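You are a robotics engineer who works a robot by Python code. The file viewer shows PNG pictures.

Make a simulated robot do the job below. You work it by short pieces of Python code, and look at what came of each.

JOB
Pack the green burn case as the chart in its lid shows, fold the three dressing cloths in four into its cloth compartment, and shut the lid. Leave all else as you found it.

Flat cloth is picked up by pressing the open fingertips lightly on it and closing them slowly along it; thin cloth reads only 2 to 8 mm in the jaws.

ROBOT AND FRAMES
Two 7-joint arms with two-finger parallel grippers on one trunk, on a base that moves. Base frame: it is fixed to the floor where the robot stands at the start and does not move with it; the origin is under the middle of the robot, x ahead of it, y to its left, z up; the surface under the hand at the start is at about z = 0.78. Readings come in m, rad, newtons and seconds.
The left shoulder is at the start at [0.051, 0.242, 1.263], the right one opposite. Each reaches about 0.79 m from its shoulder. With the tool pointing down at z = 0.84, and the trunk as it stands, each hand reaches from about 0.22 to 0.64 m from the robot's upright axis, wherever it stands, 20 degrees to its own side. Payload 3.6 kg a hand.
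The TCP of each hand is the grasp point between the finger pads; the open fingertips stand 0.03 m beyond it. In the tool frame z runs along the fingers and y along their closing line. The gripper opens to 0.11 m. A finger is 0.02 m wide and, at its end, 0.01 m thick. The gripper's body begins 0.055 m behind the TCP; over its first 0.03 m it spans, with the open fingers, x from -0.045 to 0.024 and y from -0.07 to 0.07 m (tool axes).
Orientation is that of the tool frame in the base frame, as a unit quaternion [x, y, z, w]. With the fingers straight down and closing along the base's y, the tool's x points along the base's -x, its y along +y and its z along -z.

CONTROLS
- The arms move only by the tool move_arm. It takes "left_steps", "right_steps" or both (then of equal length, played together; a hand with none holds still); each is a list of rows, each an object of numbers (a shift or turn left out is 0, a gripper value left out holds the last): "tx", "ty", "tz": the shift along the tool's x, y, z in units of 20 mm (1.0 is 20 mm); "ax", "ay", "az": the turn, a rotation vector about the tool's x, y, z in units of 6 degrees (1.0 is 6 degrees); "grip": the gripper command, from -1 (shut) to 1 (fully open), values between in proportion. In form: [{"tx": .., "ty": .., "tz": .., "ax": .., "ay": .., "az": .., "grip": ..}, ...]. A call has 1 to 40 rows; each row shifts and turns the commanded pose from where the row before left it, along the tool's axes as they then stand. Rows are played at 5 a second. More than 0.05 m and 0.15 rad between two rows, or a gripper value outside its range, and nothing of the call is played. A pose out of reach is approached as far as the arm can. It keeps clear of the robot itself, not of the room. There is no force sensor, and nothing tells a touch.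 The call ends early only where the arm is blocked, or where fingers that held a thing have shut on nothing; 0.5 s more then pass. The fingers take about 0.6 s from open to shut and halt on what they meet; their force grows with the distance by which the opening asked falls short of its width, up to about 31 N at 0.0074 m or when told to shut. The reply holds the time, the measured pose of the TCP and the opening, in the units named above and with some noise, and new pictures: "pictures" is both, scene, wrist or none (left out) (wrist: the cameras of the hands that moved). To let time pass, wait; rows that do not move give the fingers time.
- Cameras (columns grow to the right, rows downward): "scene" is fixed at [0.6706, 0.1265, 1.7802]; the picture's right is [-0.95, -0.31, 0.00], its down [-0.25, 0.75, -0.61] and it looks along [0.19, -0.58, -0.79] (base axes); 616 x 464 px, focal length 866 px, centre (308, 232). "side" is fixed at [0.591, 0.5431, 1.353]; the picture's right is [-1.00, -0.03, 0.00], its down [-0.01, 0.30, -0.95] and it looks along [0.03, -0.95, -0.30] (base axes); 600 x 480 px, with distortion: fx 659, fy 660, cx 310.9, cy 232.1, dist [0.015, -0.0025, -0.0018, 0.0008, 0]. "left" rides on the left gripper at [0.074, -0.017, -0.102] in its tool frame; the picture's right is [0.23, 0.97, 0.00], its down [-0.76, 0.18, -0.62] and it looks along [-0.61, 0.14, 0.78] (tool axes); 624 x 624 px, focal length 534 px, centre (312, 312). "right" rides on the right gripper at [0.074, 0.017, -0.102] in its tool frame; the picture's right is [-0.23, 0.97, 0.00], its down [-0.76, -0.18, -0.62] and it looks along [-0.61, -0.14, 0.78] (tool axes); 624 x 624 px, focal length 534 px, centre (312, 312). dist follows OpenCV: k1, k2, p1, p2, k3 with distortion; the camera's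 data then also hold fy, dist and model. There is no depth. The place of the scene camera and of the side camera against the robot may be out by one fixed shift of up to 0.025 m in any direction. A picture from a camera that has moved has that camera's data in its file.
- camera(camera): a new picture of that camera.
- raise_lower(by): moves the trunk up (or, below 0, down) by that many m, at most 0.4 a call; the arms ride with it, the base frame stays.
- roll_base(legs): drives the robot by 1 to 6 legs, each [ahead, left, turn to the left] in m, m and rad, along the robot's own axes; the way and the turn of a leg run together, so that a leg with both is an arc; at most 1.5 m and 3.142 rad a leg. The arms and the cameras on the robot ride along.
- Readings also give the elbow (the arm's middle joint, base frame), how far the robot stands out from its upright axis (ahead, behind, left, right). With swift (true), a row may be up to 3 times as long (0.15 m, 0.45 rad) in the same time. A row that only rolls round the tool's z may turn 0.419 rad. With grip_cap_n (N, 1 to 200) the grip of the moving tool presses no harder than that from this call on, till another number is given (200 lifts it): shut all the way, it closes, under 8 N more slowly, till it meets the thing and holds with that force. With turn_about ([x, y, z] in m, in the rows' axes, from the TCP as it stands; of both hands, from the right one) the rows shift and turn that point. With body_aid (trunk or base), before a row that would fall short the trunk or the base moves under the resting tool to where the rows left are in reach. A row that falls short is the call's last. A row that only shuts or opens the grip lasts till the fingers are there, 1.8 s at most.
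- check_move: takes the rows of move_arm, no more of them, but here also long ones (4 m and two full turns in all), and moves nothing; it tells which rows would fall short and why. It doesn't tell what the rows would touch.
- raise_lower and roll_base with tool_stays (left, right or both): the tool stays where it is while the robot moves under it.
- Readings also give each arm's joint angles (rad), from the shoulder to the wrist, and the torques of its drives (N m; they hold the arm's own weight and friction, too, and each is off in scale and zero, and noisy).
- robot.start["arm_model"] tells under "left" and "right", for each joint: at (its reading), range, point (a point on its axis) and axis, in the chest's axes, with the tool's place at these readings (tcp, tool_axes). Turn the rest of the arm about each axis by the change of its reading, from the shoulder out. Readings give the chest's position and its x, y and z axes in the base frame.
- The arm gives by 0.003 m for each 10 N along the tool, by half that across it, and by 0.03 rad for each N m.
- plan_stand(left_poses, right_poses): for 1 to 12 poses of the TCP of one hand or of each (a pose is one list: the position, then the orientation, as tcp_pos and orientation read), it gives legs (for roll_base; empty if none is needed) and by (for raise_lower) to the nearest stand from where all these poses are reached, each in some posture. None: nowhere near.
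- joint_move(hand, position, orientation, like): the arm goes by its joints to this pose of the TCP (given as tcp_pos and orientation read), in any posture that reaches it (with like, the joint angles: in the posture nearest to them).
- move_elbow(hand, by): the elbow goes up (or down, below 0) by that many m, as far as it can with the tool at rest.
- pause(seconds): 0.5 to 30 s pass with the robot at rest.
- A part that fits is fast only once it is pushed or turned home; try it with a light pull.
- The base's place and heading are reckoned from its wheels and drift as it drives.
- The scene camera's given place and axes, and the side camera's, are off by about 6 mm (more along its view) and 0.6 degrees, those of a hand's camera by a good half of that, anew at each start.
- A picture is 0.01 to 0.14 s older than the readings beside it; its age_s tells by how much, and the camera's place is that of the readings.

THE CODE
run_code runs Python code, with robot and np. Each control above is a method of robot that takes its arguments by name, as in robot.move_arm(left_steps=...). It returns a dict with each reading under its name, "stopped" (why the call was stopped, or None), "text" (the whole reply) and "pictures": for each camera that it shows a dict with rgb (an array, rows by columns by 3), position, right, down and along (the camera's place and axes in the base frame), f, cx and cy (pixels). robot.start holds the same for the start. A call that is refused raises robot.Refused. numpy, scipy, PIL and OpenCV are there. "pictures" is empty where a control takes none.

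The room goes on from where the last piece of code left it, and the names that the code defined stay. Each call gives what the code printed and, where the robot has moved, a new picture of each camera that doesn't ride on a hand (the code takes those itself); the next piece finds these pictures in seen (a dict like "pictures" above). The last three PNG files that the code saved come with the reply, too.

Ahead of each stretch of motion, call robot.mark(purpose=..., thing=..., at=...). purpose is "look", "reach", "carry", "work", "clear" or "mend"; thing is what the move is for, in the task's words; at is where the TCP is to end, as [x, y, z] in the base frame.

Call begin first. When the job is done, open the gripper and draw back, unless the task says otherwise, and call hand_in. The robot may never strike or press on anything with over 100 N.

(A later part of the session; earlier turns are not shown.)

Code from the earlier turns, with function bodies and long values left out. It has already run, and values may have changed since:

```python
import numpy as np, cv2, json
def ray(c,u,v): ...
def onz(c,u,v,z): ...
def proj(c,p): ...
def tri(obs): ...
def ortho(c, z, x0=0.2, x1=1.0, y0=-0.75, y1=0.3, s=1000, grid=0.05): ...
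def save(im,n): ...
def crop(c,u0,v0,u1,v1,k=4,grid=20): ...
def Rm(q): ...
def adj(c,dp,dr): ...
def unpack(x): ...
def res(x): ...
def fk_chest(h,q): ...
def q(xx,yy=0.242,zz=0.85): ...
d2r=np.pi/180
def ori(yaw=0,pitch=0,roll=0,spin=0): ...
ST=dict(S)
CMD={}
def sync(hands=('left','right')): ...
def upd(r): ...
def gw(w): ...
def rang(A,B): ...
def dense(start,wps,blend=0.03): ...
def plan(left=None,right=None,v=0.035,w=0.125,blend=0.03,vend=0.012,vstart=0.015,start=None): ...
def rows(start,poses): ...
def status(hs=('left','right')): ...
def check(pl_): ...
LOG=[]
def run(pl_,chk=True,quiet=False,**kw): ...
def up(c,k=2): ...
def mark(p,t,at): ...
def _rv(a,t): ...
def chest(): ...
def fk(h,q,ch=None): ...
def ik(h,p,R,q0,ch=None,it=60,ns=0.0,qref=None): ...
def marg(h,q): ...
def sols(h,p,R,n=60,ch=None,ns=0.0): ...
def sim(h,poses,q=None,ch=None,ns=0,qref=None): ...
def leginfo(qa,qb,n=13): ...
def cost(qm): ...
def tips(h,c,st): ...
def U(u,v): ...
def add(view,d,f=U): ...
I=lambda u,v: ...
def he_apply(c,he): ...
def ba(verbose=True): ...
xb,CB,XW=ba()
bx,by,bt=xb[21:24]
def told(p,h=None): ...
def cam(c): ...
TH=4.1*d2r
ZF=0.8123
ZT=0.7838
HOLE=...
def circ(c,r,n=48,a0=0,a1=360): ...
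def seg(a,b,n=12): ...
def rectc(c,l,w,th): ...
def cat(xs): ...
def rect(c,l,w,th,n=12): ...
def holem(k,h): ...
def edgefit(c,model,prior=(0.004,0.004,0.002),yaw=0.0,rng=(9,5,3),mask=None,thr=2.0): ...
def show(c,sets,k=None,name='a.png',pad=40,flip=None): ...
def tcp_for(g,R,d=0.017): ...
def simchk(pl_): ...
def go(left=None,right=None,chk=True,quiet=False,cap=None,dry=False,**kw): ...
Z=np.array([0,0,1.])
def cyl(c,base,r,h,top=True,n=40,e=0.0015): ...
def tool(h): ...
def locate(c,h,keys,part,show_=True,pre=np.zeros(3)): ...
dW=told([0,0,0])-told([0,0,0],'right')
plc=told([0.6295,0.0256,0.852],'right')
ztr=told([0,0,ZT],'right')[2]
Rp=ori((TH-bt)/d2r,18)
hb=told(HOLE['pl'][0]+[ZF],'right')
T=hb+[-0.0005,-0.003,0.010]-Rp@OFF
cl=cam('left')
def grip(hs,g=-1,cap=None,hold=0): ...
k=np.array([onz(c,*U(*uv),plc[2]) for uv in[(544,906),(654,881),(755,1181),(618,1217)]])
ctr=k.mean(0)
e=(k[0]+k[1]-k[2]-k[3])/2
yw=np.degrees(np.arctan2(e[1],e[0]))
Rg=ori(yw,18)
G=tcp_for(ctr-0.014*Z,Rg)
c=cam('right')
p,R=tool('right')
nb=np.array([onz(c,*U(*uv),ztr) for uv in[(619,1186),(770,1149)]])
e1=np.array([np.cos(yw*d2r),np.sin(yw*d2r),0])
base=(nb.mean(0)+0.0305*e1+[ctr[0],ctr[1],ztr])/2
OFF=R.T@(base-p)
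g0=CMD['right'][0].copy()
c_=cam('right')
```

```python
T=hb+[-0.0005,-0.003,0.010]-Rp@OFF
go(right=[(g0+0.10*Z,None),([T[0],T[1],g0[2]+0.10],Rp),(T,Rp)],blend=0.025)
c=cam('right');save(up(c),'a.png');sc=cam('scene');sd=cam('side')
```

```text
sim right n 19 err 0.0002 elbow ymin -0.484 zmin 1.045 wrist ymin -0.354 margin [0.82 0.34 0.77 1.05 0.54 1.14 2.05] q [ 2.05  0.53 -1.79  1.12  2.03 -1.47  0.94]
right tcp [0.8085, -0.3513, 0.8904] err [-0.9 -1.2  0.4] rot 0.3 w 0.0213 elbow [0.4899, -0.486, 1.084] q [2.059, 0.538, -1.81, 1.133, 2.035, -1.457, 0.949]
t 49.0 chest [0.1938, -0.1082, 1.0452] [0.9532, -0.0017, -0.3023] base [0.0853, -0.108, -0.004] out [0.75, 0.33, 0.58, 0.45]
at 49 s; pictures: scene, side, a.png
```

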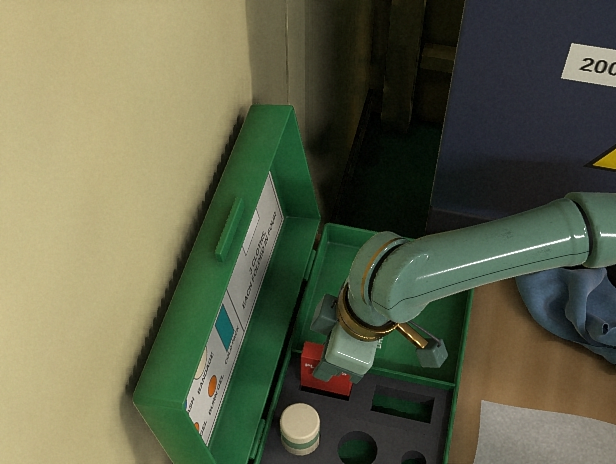

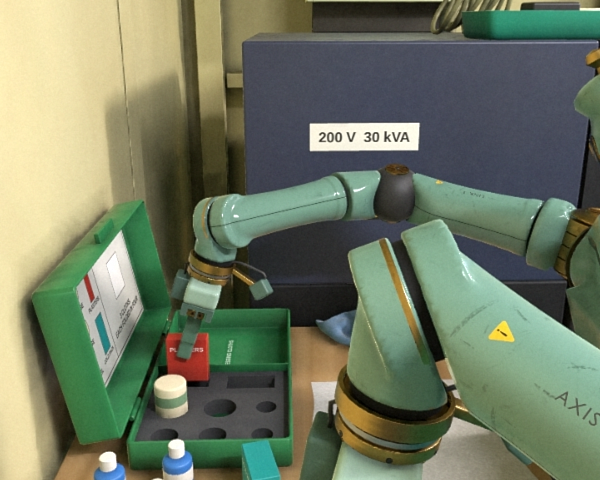

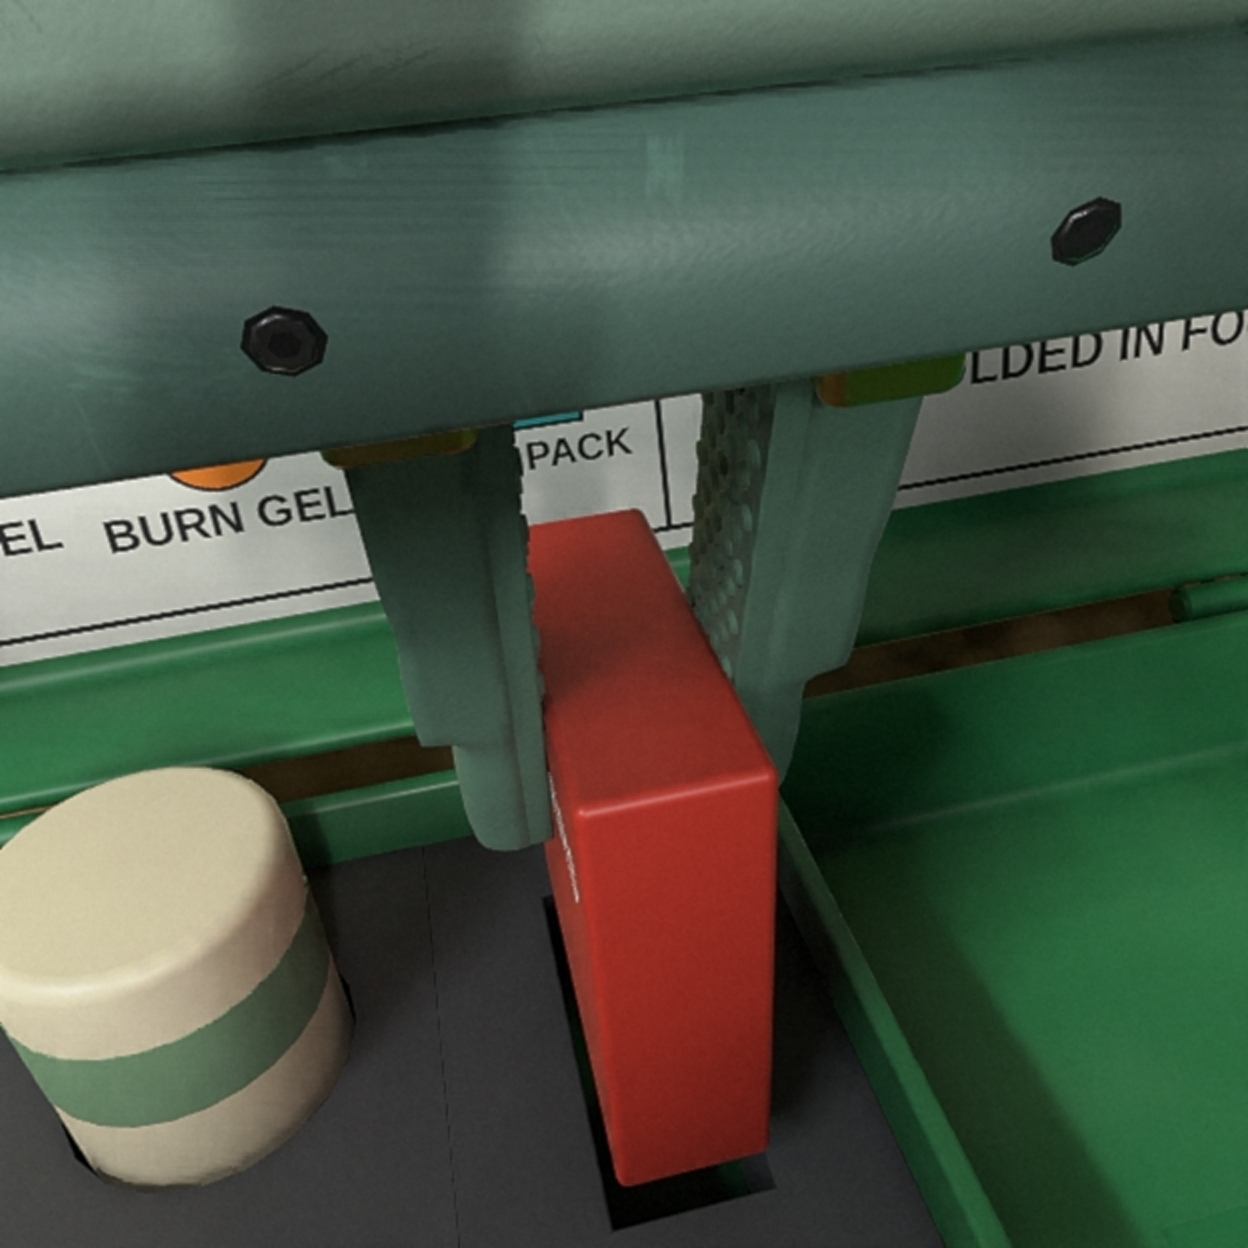

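```python
p,R=tool('right');bot=p+R@OFF
for zz in(0.8063,0.8093):
    k=np.array([onz(c,*U(*uv),zz) for uv in[(542,898),(612,1230),(776,1187)]]);e=k[0]-k[1];print(zz,k,np.linalg.norm(e),np.linalg.norm(k[1]-k[2]),np.degrees(np.arctan2(e[1],e[0])),(k[0]+k[2])/2)
print('bot',bot)
a=crop(sc,285,335,375,410,8,10);b=crop(sd,150,325,240,400,8,10)
for im,cc,u0,v0 in((a,sc,285,335),(b,sd,150,325)):
    for u,v in proj(cc,np.array(rectc(told(HOLE['pl'][0]+[ZF]),0.0635,0.0245,TH-bt))): cv2.circle(im,(int((u-u0)*8),int((v-v0)*8)),2,(0,255,255),-1)
    for u,v in proj(cc,np.array(rectc(bot+dW-[0,-0.003,0],0.061,0.022,TH-bt))): cv2.circle(im,(int((u-u0)*8),int((v-v0)*8)),2,(255,255,0),-1)
save(np.hstack([a,b]),'a.png')
```

```text
0.8063 [[ 0.8464 -0.3357  0.8063]
 [ 0.7827 -0.3403  0.8063]
 [ 0.7843 -0.3646  0.8063]] 0.06382865043779756 0.02434043426675278 4.09016500453868 [ 0.8154 -0.3501  0.8063]
0.8093 [[ 0.8436 -0.3358  0.8093]
 [ 0.7812 -0.3403  0.8093]
 [ 0.7828 -0.3641  0.8093]] 0.06258982541008241 0.023868020406389284 4.090165004538727 [ 0.8132 -0.35    0.8093]
bot [ 0.8136 -0.3509  0.8195]
at 49 s; pictures: a.png
```

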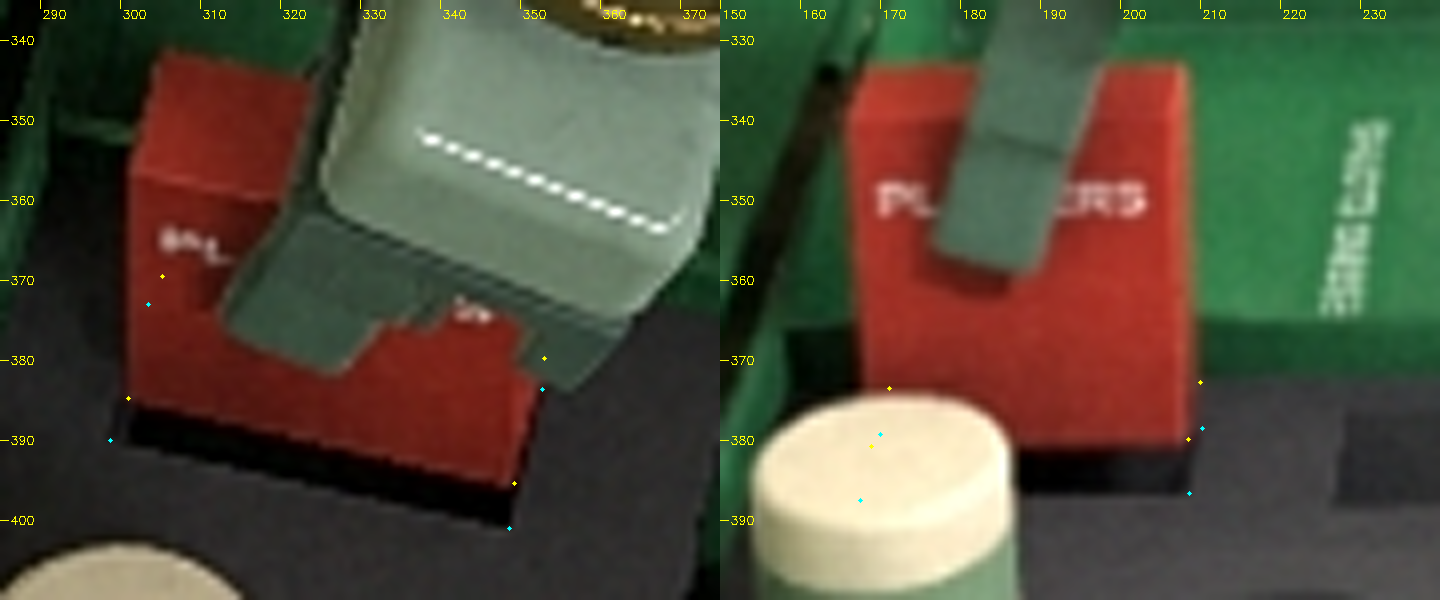

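```python
T0=CMD['right'][0].copy();d=np.array([0.0007,0.0008,0])
go(right=[(T0+d-0.003*Z,None),(T0+d-0.018*Z,None),(T0+d-0.0365*Z,None)],v=[0.005,0.005,0.008],vend=0.005,vstart=0.005,blend=0)
c_=cam('right');print(ST['right_joint torques'],LOG[-2]['right_joint torques'])
save(np.hstack([up(c)[400:,300:950],up(c_)[400:,300:950]]),'a.png')
```

```text
sim right n 7 err 0.0001 elbow ymin -0.483 zmin 1.065 wrist ymin -0.353 margin [0.92 0.93 0.75 1.08 0.83 1.41 2.06] q [ 1.99  0.53 -1.82  1.12  1.98 -1.38  0.93]
right tcp [0.8096, -0.3498, 0.8562] err [-0.5 -0.5  2.7] rot 0.5 w 0.0213 elbow [0.493, -0.486, 1.066] q [1.995, 0.536, -1.812, 1.133, 1.969, -1.388, 0.939]
t 50.7 chest [0.1934, -0.1083, 1.0451] [0.9533, -0.0017, -0.3019] base [0.0854, -0.108, -0.004] out [0.75, 0.33, 0.58, 0.45]
[16.8, -0.45, 6.14, -1.16, 0.49, 0.07, -0.03] [20.28, -1.48, 7.38, -1.91, 0.18, 0.09, -0.07]
at 51 s; pictures: scene, side, a.png
```

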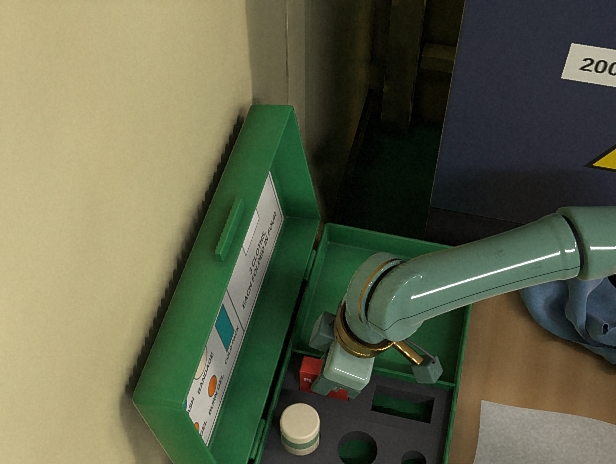

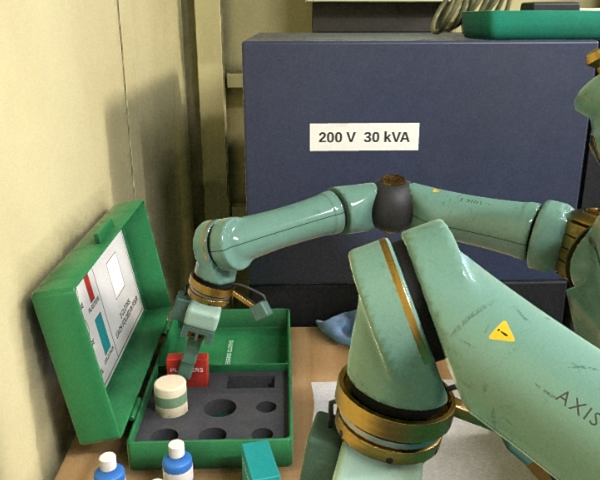

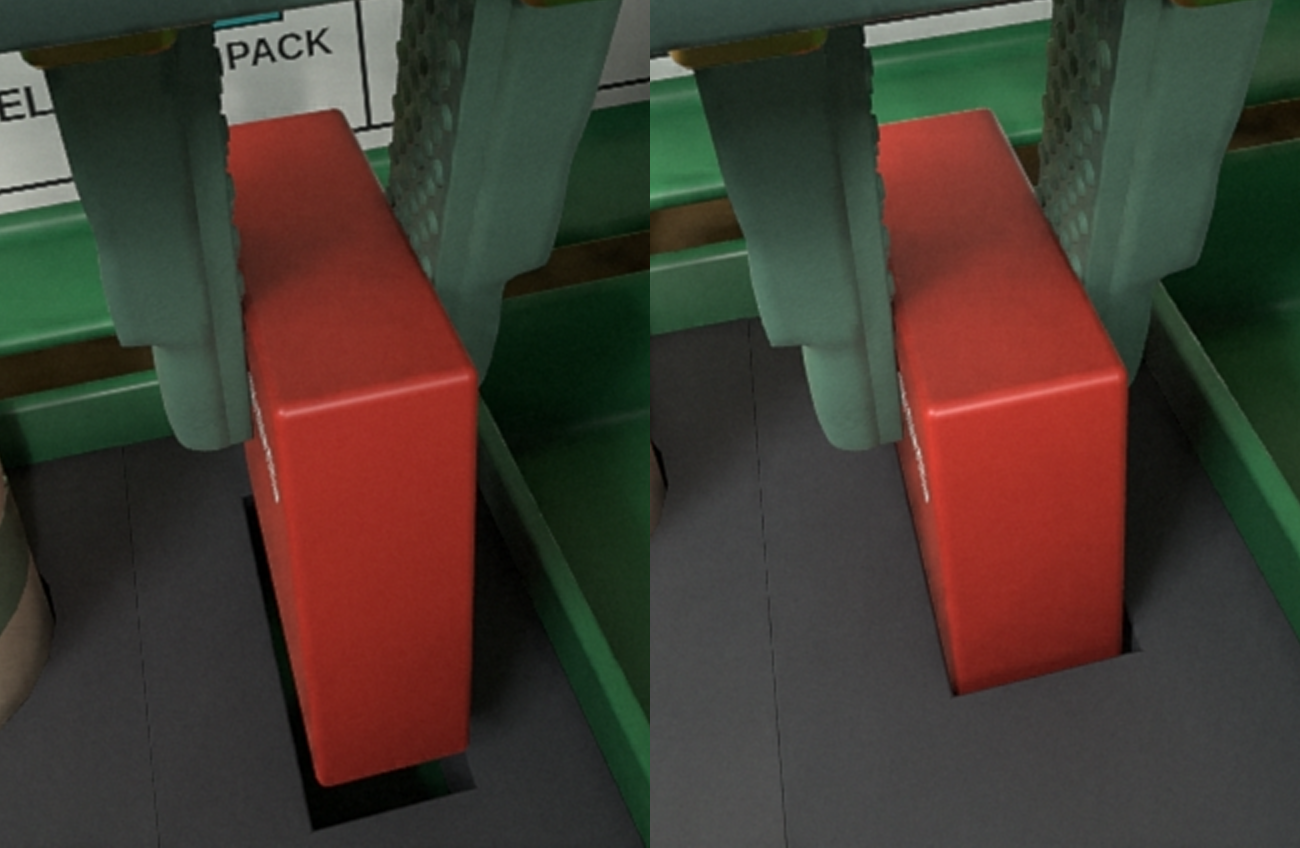

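```python
mark('clear','plasters',CMD['right'][0]+0.07*Z)
grip('right',gw(0.034))
cpc=told([0.6787,-0.1063,0.853],'right');Rg=ori(106.8,10);G=tcp_for(cpc-0.014*Z,Rg)
g0=CMD['right'][0]
mark('reach','cold pack',G)
go(right=[(g0+0.075*Z,None),(G+0.075*Z,Rg,gw(0.062)),(G+0.05*Z,Rg)],blend=0.03)
c=cam('right');save(up(c),'a.png')
```

```text
grip [0.0346] t 51.5 None
 sim right n 19 err 0.0002 elbow ymin -0.483 zmin 1.065 wrist ymin -0.353 margin [0.86 0.58 0.76 1.07 0.48 0.99 2.05] q [ 1.96  0.18 -1.53  1.25  2.34 -1.85 -0.21]
right tcp [0.6776, -0.1105, 0.9025] err [-0.5 -0.1 -0.1] rot 0.2 w 0.0623 elbow [0.5229, -0.3791, 1.0658] q [1.958, 0.183, -1.529, 1.248, 2.34, -1.855, -0.206]
t 55.7 chest [0.1937, -0.1083, 1.0452] [0.9533, -0.0018, -0.3022] base [0.0853, -0.108, -0.004] out [0.66, 0.33, 0.58, 0.34]
at 56 s; pictures: scene, side, a.png
```

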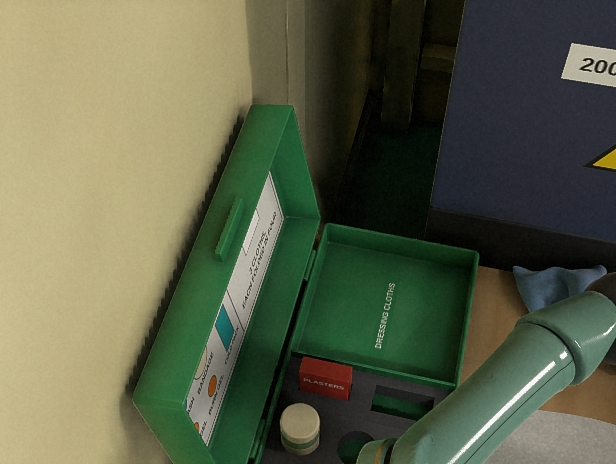

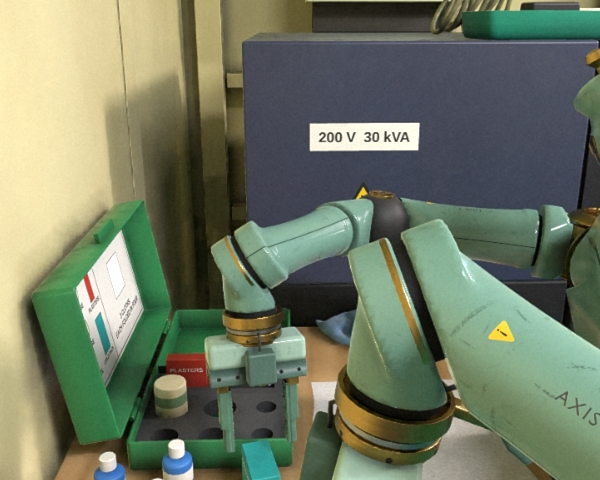

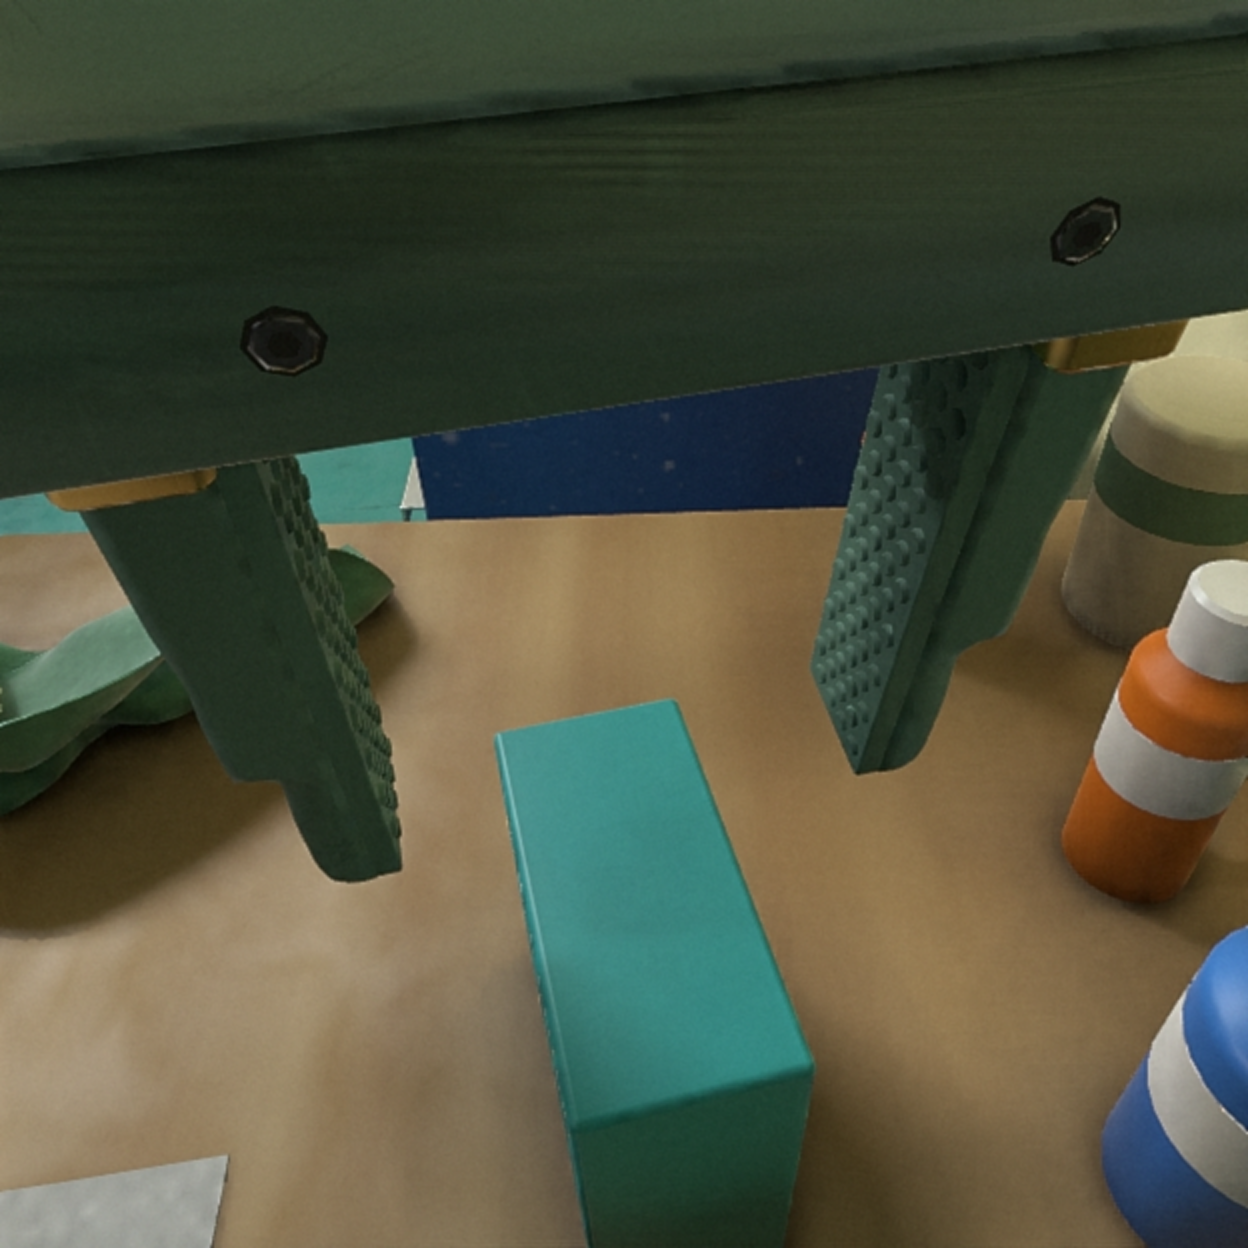

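```python
k=np.array([onz(c,*U(*uv),cpc[2]) for uv in[(494,735),(677,698),(816,1066),(571,1131)]]);ctr=k.mean(0);e=(k[0]+k[1]-k[2]-k[3])/2
yw=np.degrees(np.arctan2(e[1],e[0]));print(ctr,cpc,yw,np.linalg.norm(e),np.linalg.norm(k[0]-k[1]),np.linalg.norm(k[2]-k[3]))
assert abs(yw-106.8)<3 and np.linalg.norm(ctr-cpc)<0.006
Rg=ori(yw,10);G=tcp_for(ctr-0.011*Z,Rg)
go(right=[(G,Rg,gw(0.05))],v=0.02,vend=0.008,quiet=True)
grip('right',cap=25,hold=1)
c0=cam('right');p,R=tool('right');OFF=R.T@(np.array([ctr[0],ctr[1],ztr])-p);OFF[1]=0;print(OFF)
Rp=ori((TH-bt)/d2r,10);hb=told(HOLE['cp'][0]+[ZF],'right');T=hb+[0,-0.002,0.010]-Rp@OFF
mark('carry','cold pack',T-0.034*Z)
g0=CMD['right'][0].copy()
go(right=[(g0+0.075*Z,None),([T[0],T[1],g0[2]+0.075],Rp),(T,Rp)],blend=0.02,vstart=0.008)
c=cam('right');sc=cam('scene');sd=cam('side');save(up(c0),'b.png');save(up(c),'a.png')
```

```text
[ 0.6788 -0.1086  0.8498] [ 0.6772 -0.1076  0.8498] 106.93038785208171 0.06987730908678466 0.03318569758711404 0.032957353767071554
 sim right n 3 err 0.0001 elbow ymin -0.38 zmin 1.036 wrist ymin -0.143 margin [1.04 0.59 1.03 1.21 0.56 1.04 2.74] q [ 1.86  0.19 -1.54  1.25  2.23 -1.78 -0.26]
grip [0.0338] t 57.9 None
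[0.0093 0.     0.0749]
 sim right n 20 err 0.0001 elbow ymin -0.537 zmin 1.042 wrist ymin -0.358 margin [0.72 0.58 0.67 0.97 0.47 0.97 1.82] q [ 2.19  0.72 -1.9   1.54  2.16 -1.58  1.18]
right tcp [0.7135, -0.357, 0.8946] err [-0.5 -0.9  0.1] rot 0.2 w 0.0334 elbow [0.453, -0.536, 1.1109] q [2.21, 0.723, -1.93, 1.548, 2.171, -1.567, 1.175]
t 62.3 chest [0.1942, -0.1082, 1.0444] [0.9529, -0.0017, -0.3033] base [0.0853, -0.108, -0.004] out [0.66, 0.33, 0.58, 0.5]
at 62 s; pictures: scene, side, b.png, a.png
```

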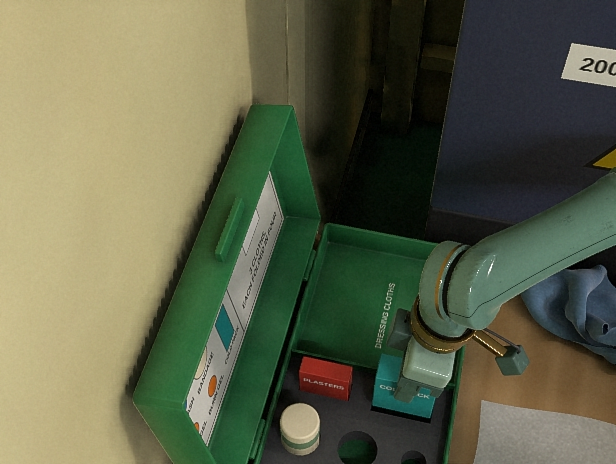

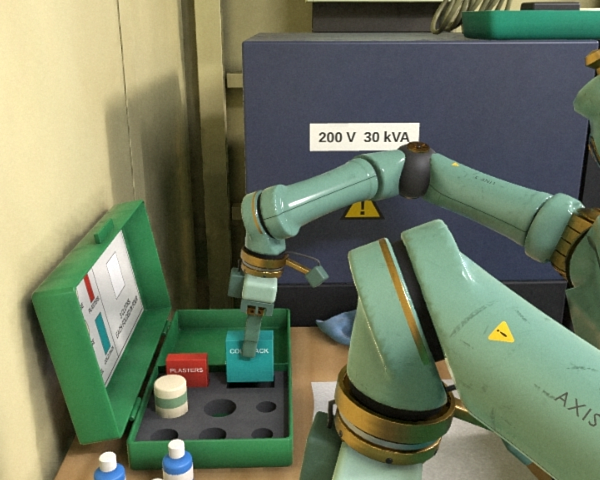

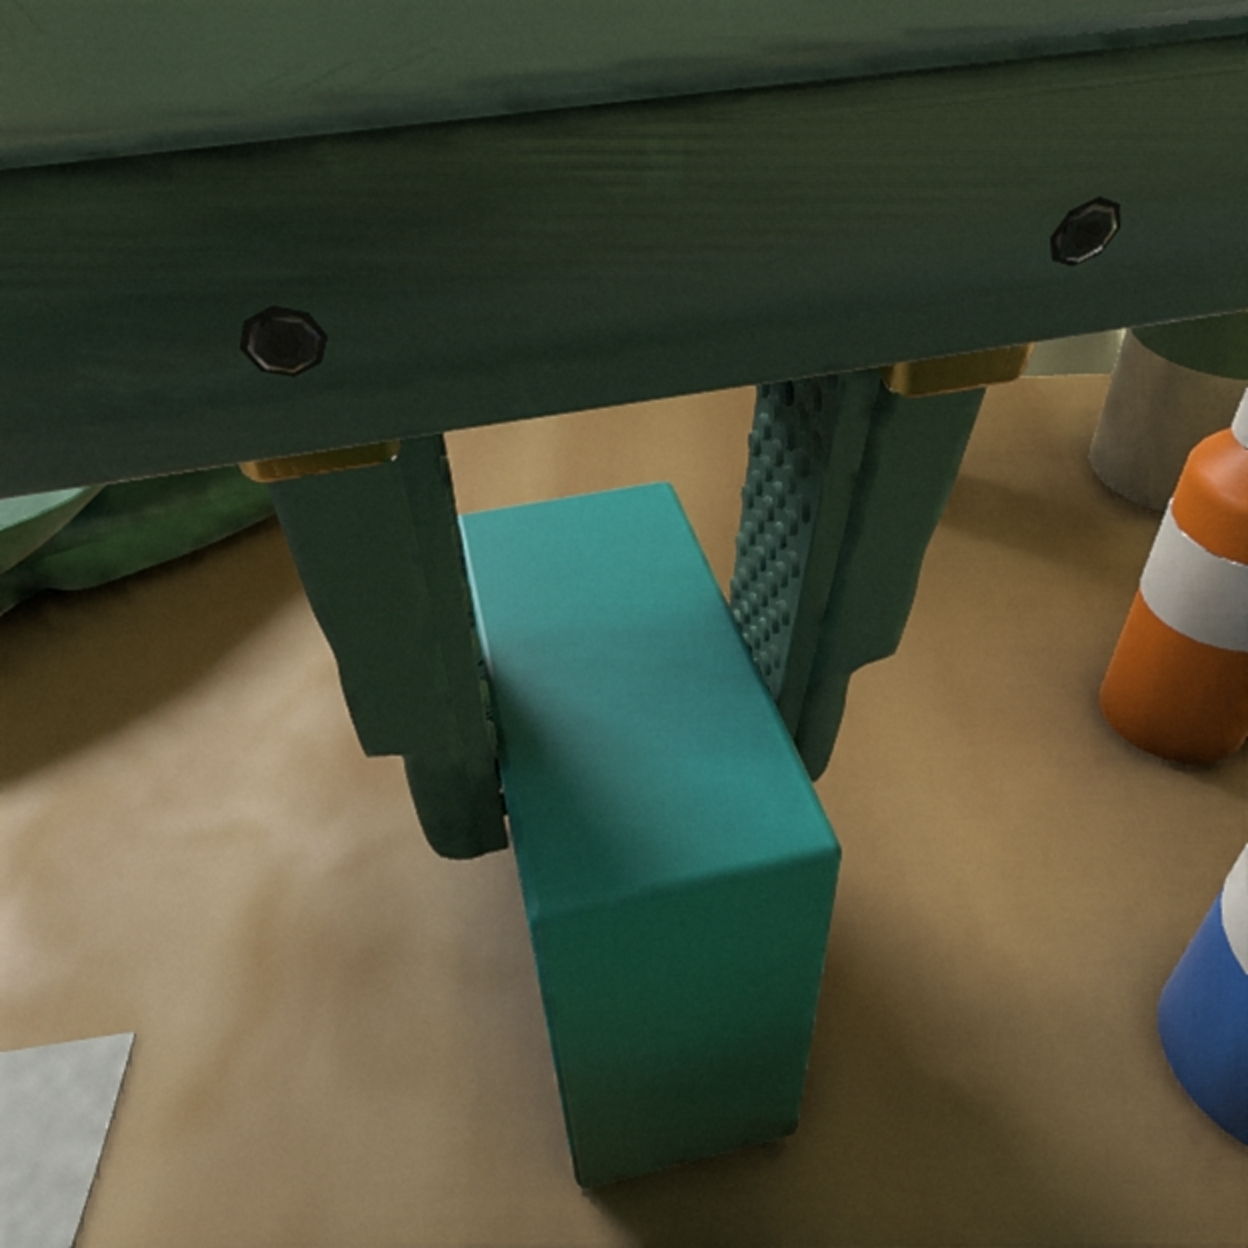

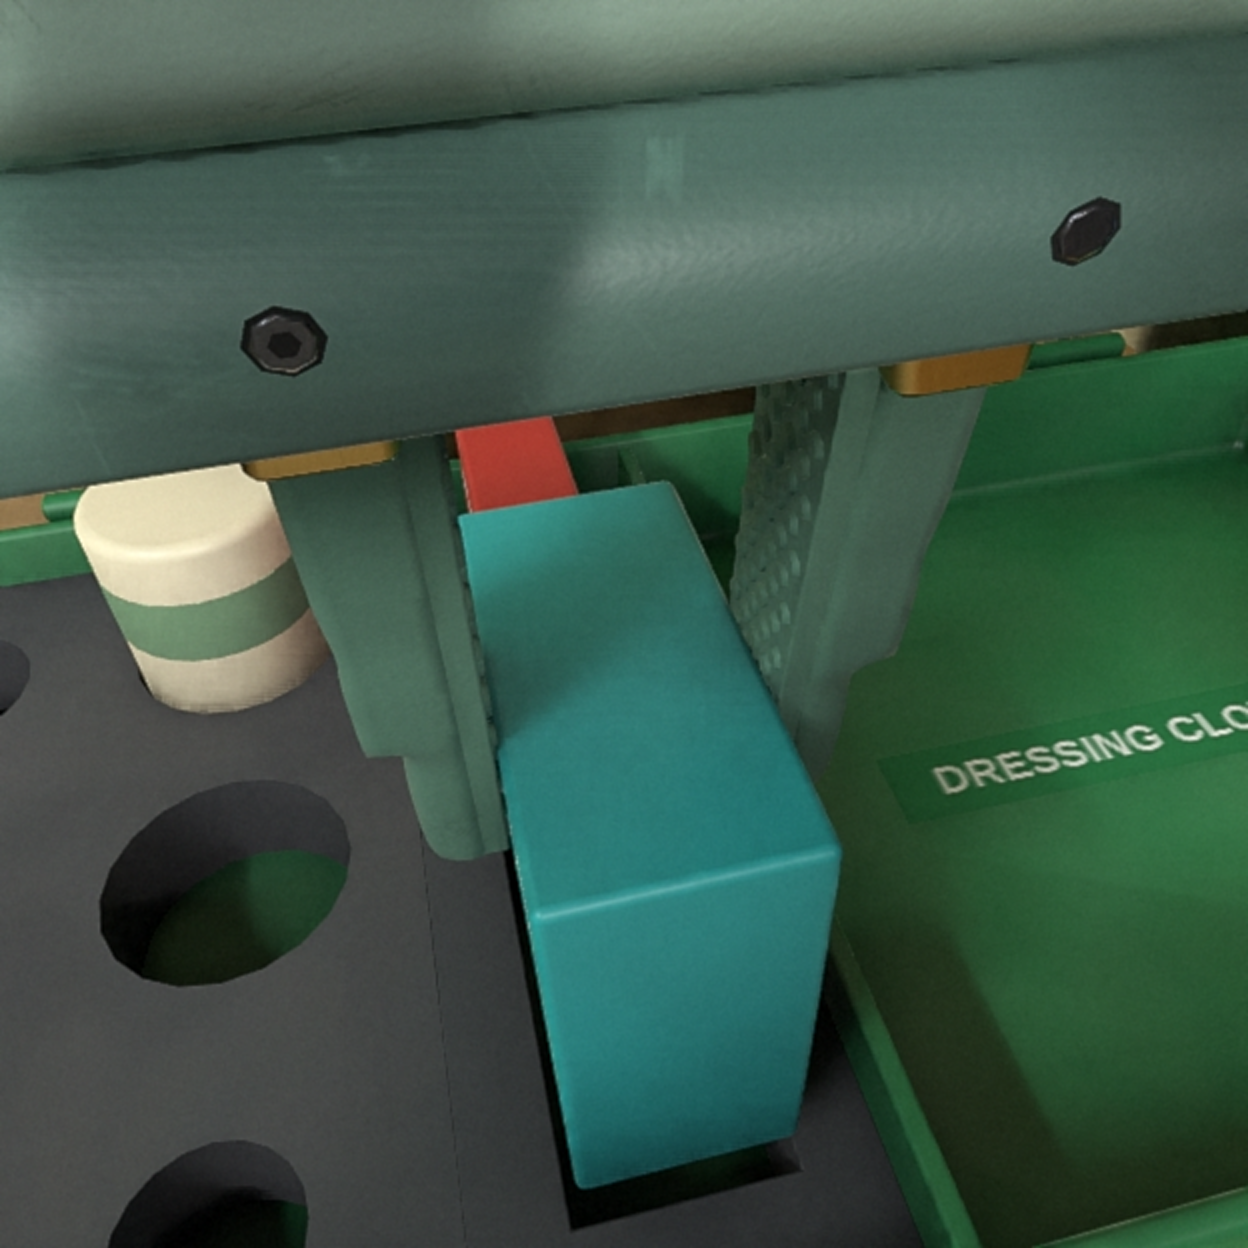

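```python
p,R=tool('right');bot=p+R@OFF;e1=np.array([np.cos(TH-bt),np.sin(TH-bt),0])
for zz in(0.8075,0.8093):
    k=np.array([onz(c,*U(*uv),zz) for uv in[(503,856),(570,1229),(803,1170)]]);e=k[0]-k[1];print(zz,np.linalg.norm(k[1]-k[2]),np.degrees(np.arctan2(e[1],e[0])),(k[1]+k[2])/2+0.0368*e1)
nb=np.array([onz(c,*U(*uv),bot[2]) for uv in[(577,1191),(796,1136)]]);print('bot',bot,np.linalg.norm(nb[0]-nb[1]),nb.mean(0)+0.0355*e1)
a=crop(sc,360,345,450,430,8,10);b=crop(sd,205,320,295,405,8,10)
for im,cc,u0,v0 in((a,sc,360,345),(b,sd,205,320)):
    for u,v in proj(cc,np.array(rectc(told(HOLE['cp'][0]+[ZF]),0.0736,0.036,TH-bt))): cv2.circle(im,(int((u-u0)*8),int((v-v0)*8)),2,(255,0,255),-1)
    for u,v in proj(cc,np.array(rectc(told(HOLE['cp'][0]+[ZF+0.01]),0.0715,0.034,TH-bt))): cv2.circle(im,(int((u-u0)*8),int((v-v0)*8)),2,(255,255,0),-1)
save(np.hstack([a,b]),'a.png')
```

```text
0.8075 0.036386382494564495 4.1867297015102265 [ 0.7174 -0.3565  0.8075]
0.8093 0.036006541749762595 4.186729701510252 [ 0.7168 -0.3563  0.8093]
bot [ 0.7171 -0.3569  0.8192] 0.032664886913206 [ 0.7167 -0.3566  0.8192]
at 62 s; pictures: a.png
```

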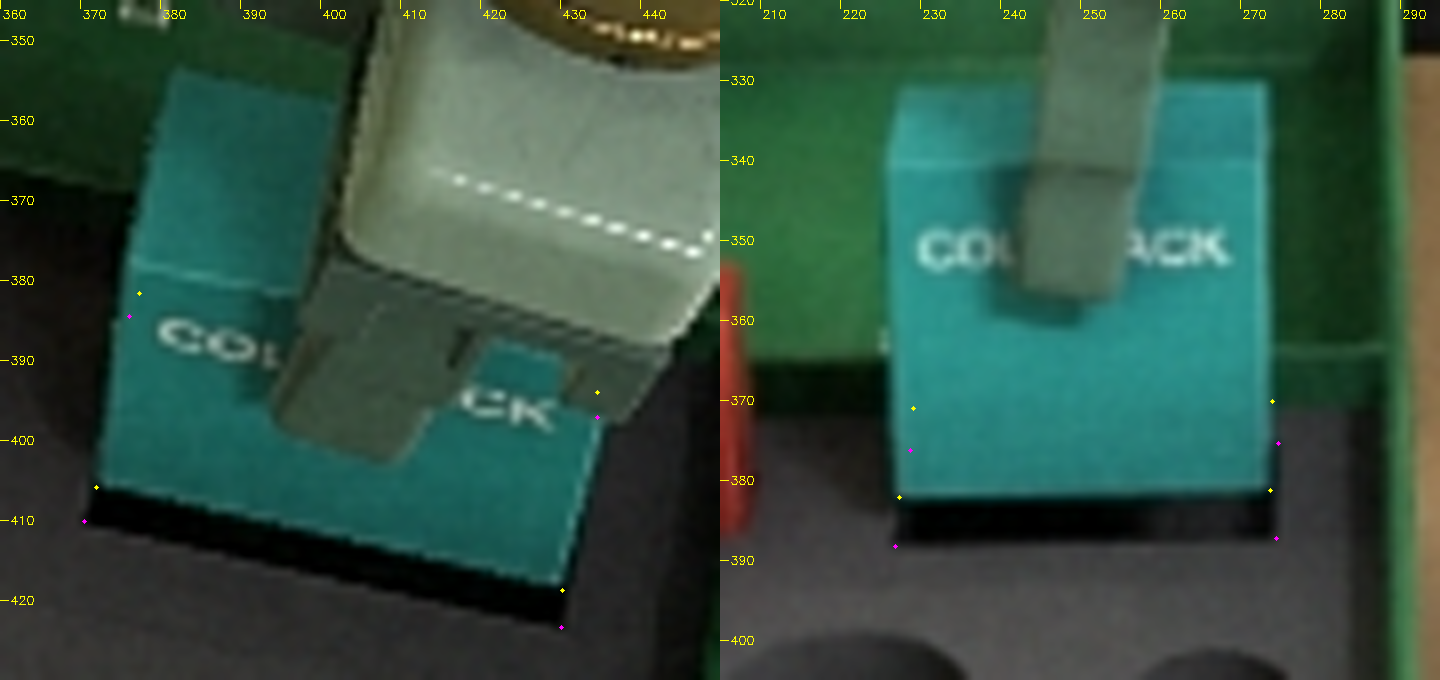

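```python
T0=CMD['right'][0].copy();d=np.array([0.0002,0.0004,0])
go(right=[(T0+d-0.003*Z,None),(T0+d-0.018*Z,None),(T0+d-0.034*Z,None)],v=[0.005,0.005,0.008],vend=0.005,vstart=0.005,blend=0)
c_=cam('right');print(ST['right_joint torques'],LOG[-2]['right_joint torques'])
save(np.hstack([up(c)[400:,300:950],up(c_)[400:,300:950]]),'b.png')
assert abs(ST['right_tcp_pos'][2]-CMD['right'][0][2])<0.004
mark('clear','cold pack',CMD['right'][0]+0.07*Z)
grip('right',gw(0.045))
gb=told(list(XW['gel1'][:2])+[ZT],'left');Rg=ori(-15,18);G=tcp_for(gb+0.057*Z,Rg)
g0=CMD['right'][0];l0=CMD['left'][0]
mark('reach','burn gel',G)
go(right=[(g0+0.06*Z,None),([0.80,-0.46,0.99],ori(-5,20),gw(0.06))],left=[(l0+(G+0.06*Z-l0)*0.25,ori(-11,12),gw(0.095)),(G+0.06*Z,Rg,gw(0.052))])
c=cam('left');im=show(c,[circ(gb+hh*Z,0.0135)[0] for hh in(0,0.04,0.057)]+[circ(gb+0.078*Z,0.008)[0]],k=5,pad=60)
```

```text
sim right n 6 err 0.0001 elbow ymin -0.536 zmin 1.094 wrist ymin -0.358 margin [0.77 1.12 0.63 0.96 0.71 1.31 1.83] q [ 2.14  0.72 -1.94  1.55  2.09 -1.49  1.16]
right tcp [0.7132, -0.3568, 0.8613] err [-1.  -1.1  0.8] rot 0.2 w 0.0334 elbow [0.457, -0.537, 1.0949] q [2.143, 0.726, -1.934, 1.559, 2.093, -1.501, 1.168]
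t 64.0 chest [0.1941, -0.1083, 1.0444] [0.9529, -0.0017, -0.3032] base [0.0853, -0.108, -0.004] out [0.66, 0.33, 0.58, 0.5]
[17.64, -0.85, 8.44, -2.31, 0.28, 0.12, -0.15] [17.6, -1.19, 8.18, -2.23, 0.27, 0.16, -0.17]
grip [0.0445] t 64.5 None
 sim left n 9 err 0.0 elbow ymin 0.27 zmin 1.093 wrist ymin 0.055 margin [0.5  0.95 0.81 0.57 0.35 0.82 1.68] q [ 2.08  0.54 -1.68  1.49  2.02 -1.6   1.17]
 sim right n 9 err 0.0002 elbow ymin -0.536 zmin 1.1 wrist ymin -0.454 margin [0.7  1.08 0.64 0.96 0.64 1.22 1.83] q [ 2.25  0.68 -1.85  1.05  2.19 -1.64  0.93]
left tcp [0.7396, 0.039, 0.9208] err [-0.3 -0.3  0.6] rot 0.3 w 0.0521 elbow [0.4899, 0.27, 1.0921] q [2.077, 0.546, -1.667, 1.494, 2.018, -1.613, 1.187]
right tcp [0.7992, -0.4613, 0.9905] err [-0.8 -1.3  0.5] rot 0.3 w 0.0597 elbow [0.457, -0.5259, 1.125] q [2.244, 0.682, -1.817, 1.049, 2.176, -1.662, 0.941]
t 67.0 chest [0.1942, -0.1083, 1.0445] [0.9529, -0.0017, -0.3032] base [0.0853, -0.108, -0.004] out [0.74, 0.33, 0.45, 0.48]
at 67 s; pictures: scene, side, b.png, a.png
```

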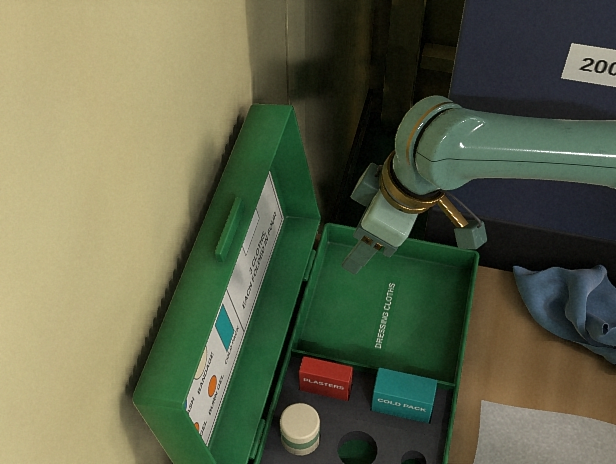

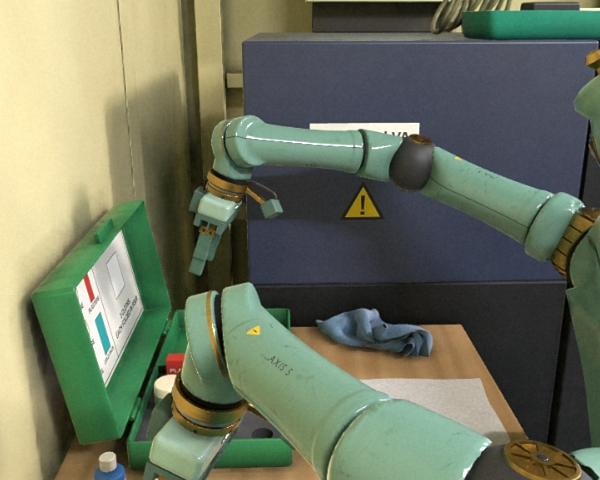

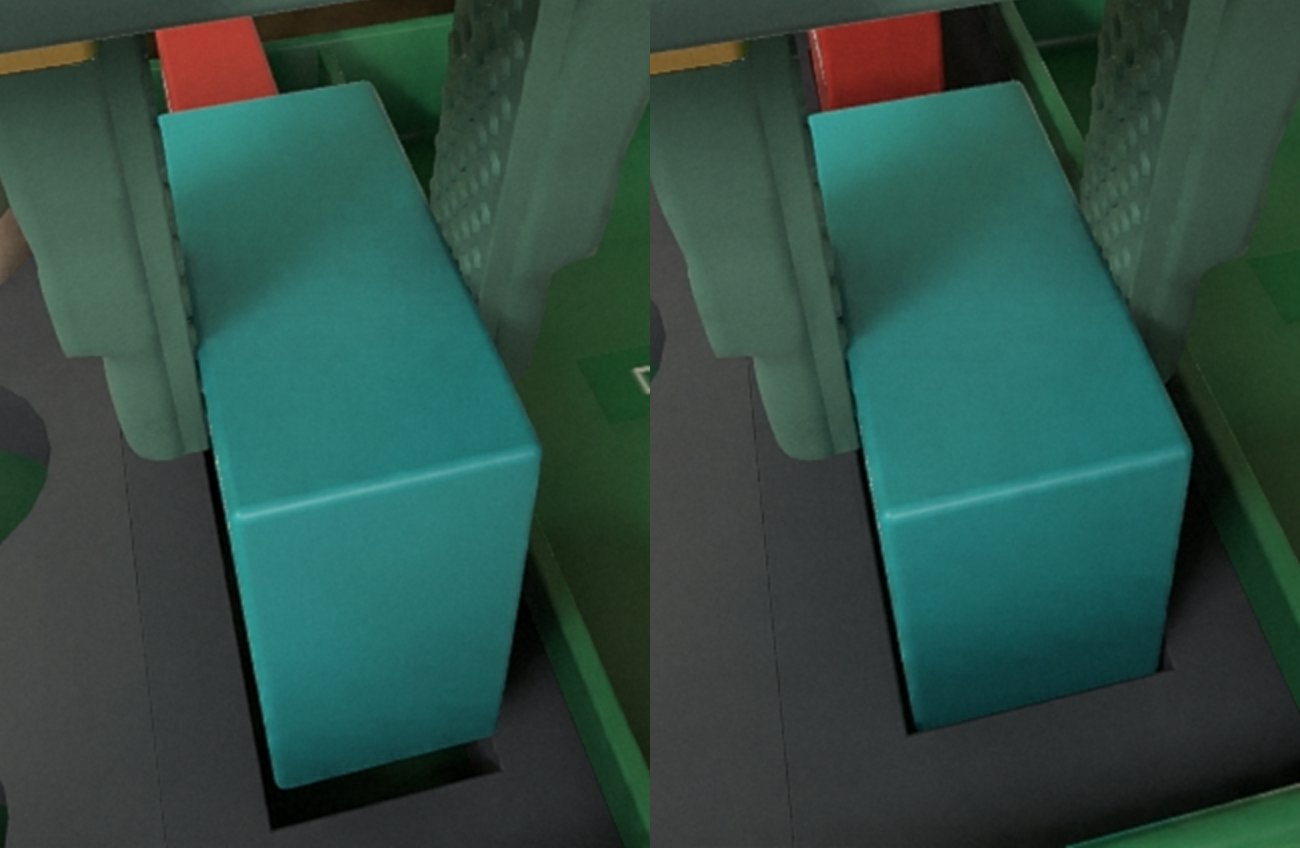

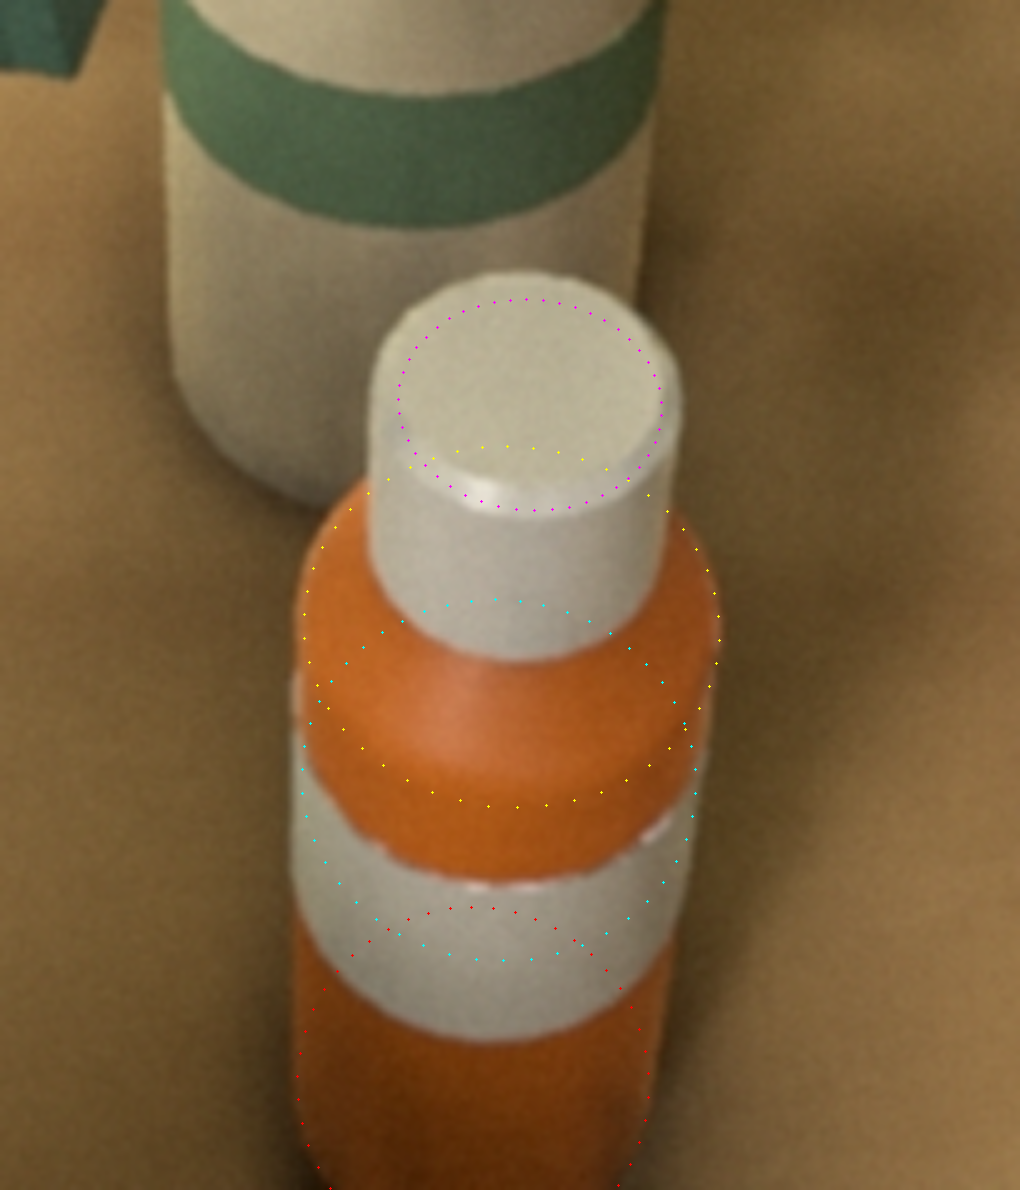

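```python
def bottle(c,b,r):
    cap=cyl(c,np.array(b)+0.0645*Z,0.0095,0.0138,n=24,e=0.002)
    return cat([cyl(c,b,r,0.056,top=False),cap])
def fit_item(c,b,kind,rng=(12,6,3),prior=(.004,.004,.0007)):
    m=cyl(c,b,0.0222,0.067) if kind=='b' else bottle(c,b,{'g':0.0137,'e':0.0177}[kind])
    x,pp,n=edgefit(c,m,rng=rng,prior=prior);return np.array(b)+x[:3],pp,n
gb2,pp,n=fit_item(c,gb,'g');print(gb2-gb,n);assert np.linalg.norm(gb2-gb)<0.004
G=tcp_for(gb2+0.057*Z,Rg)
go(left=[(G,Rg,gw(0.044))],v=0.02,vend=0.008,quiet=True)
grip('left',cap=25,hold=1)
c0=cam('left');b3,pp,n=fit_item(c0,gb2,'g',rng=(8,4,3));print(b3-gb2,n);show(c0,[pp],k=3,name='b.png')
p,R=tool('left');OFF=R.T@(b3-p);print(OFF)
Rp=ori(-35,18);hb=told(HOLE['gelR'][0]+[ZF],'left');T=hb+[0,0,0.010]-Rp@OFF
mark('carry','burn gel',T-0.034*Z)
g0=CMD['left'][0].copy()
go(left=[(g0+0.10*Z,None),([T[0],T[1],g0[2]+0.09],Rp),(T,Rp)],blend=0.02,vstart=0.008)
c=cam('left');sc=cam('scene');sd=cam('side');save(up(c),'a.png')
```

```text
[-0.0024  0.0005  0.004 ] (112, 105)
Traceback (most recent call last):
  File "code40", line 8, in <module>
    gb2,pp,n=fit_item(c,gb,'g');print(gb2-gb,n);assert np.linalg.norm(gb2-gb)<0.004
                                                       ^^^^^^^^^^^^^^^^^^^^^^^^^^^^
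AssertionError
at 67 s; pictures: none, as the robot has not moved
```

```python
def bottle(c,b,r,rc=0.0097):
    cap=cyl(c,np.array(b)+0.0645*Z,rc,0.0138,n=24,e=0.002)
    return cat([cyl(c,b,r,0.056,top=False),cap])
for r_ in(0.0137,0.014,0.0143):
    for rc in(0.0095,0.0098):
        x,pp,n=edgefit(c,bottle(c,gb,r_,rc),rng=(12,6,3),prior=(.004,.004,.002));print(r_,rc,x,n)
x,pp,n=edgefit(c,bottle(c,gb,0.014),rng=(12,6,3),prior=(.004,.004,1e-5));print(x,n);show(c,[pp],k=4);
```

```text
0.0137 0.0095 [-0.0025  0.0005  0.004  -0.    ] (112, 106)
0.0137 0.0098 [-0.0016  0.0004  0.0028 -0.    ] (114, 89)
0.014 0.0095 [-0.001   0.0004  0.0026 -0.    ] (113, 87)
0.014 0.0098 [-0.0006  0.0003  0.0016 -0.    ] (114, 88)
0.0143 0.0095 [ 0.0001  0.0003  0.0014 -0.    ] (113, 81)
0.0143 0.0098 [ 0.0006  0.0002  0.0003 -0.    ] (114, 82)
[ 0.0003  0.0002  0.     -0.    ] (114, 87)
at 67 s; pictures: a.png
```

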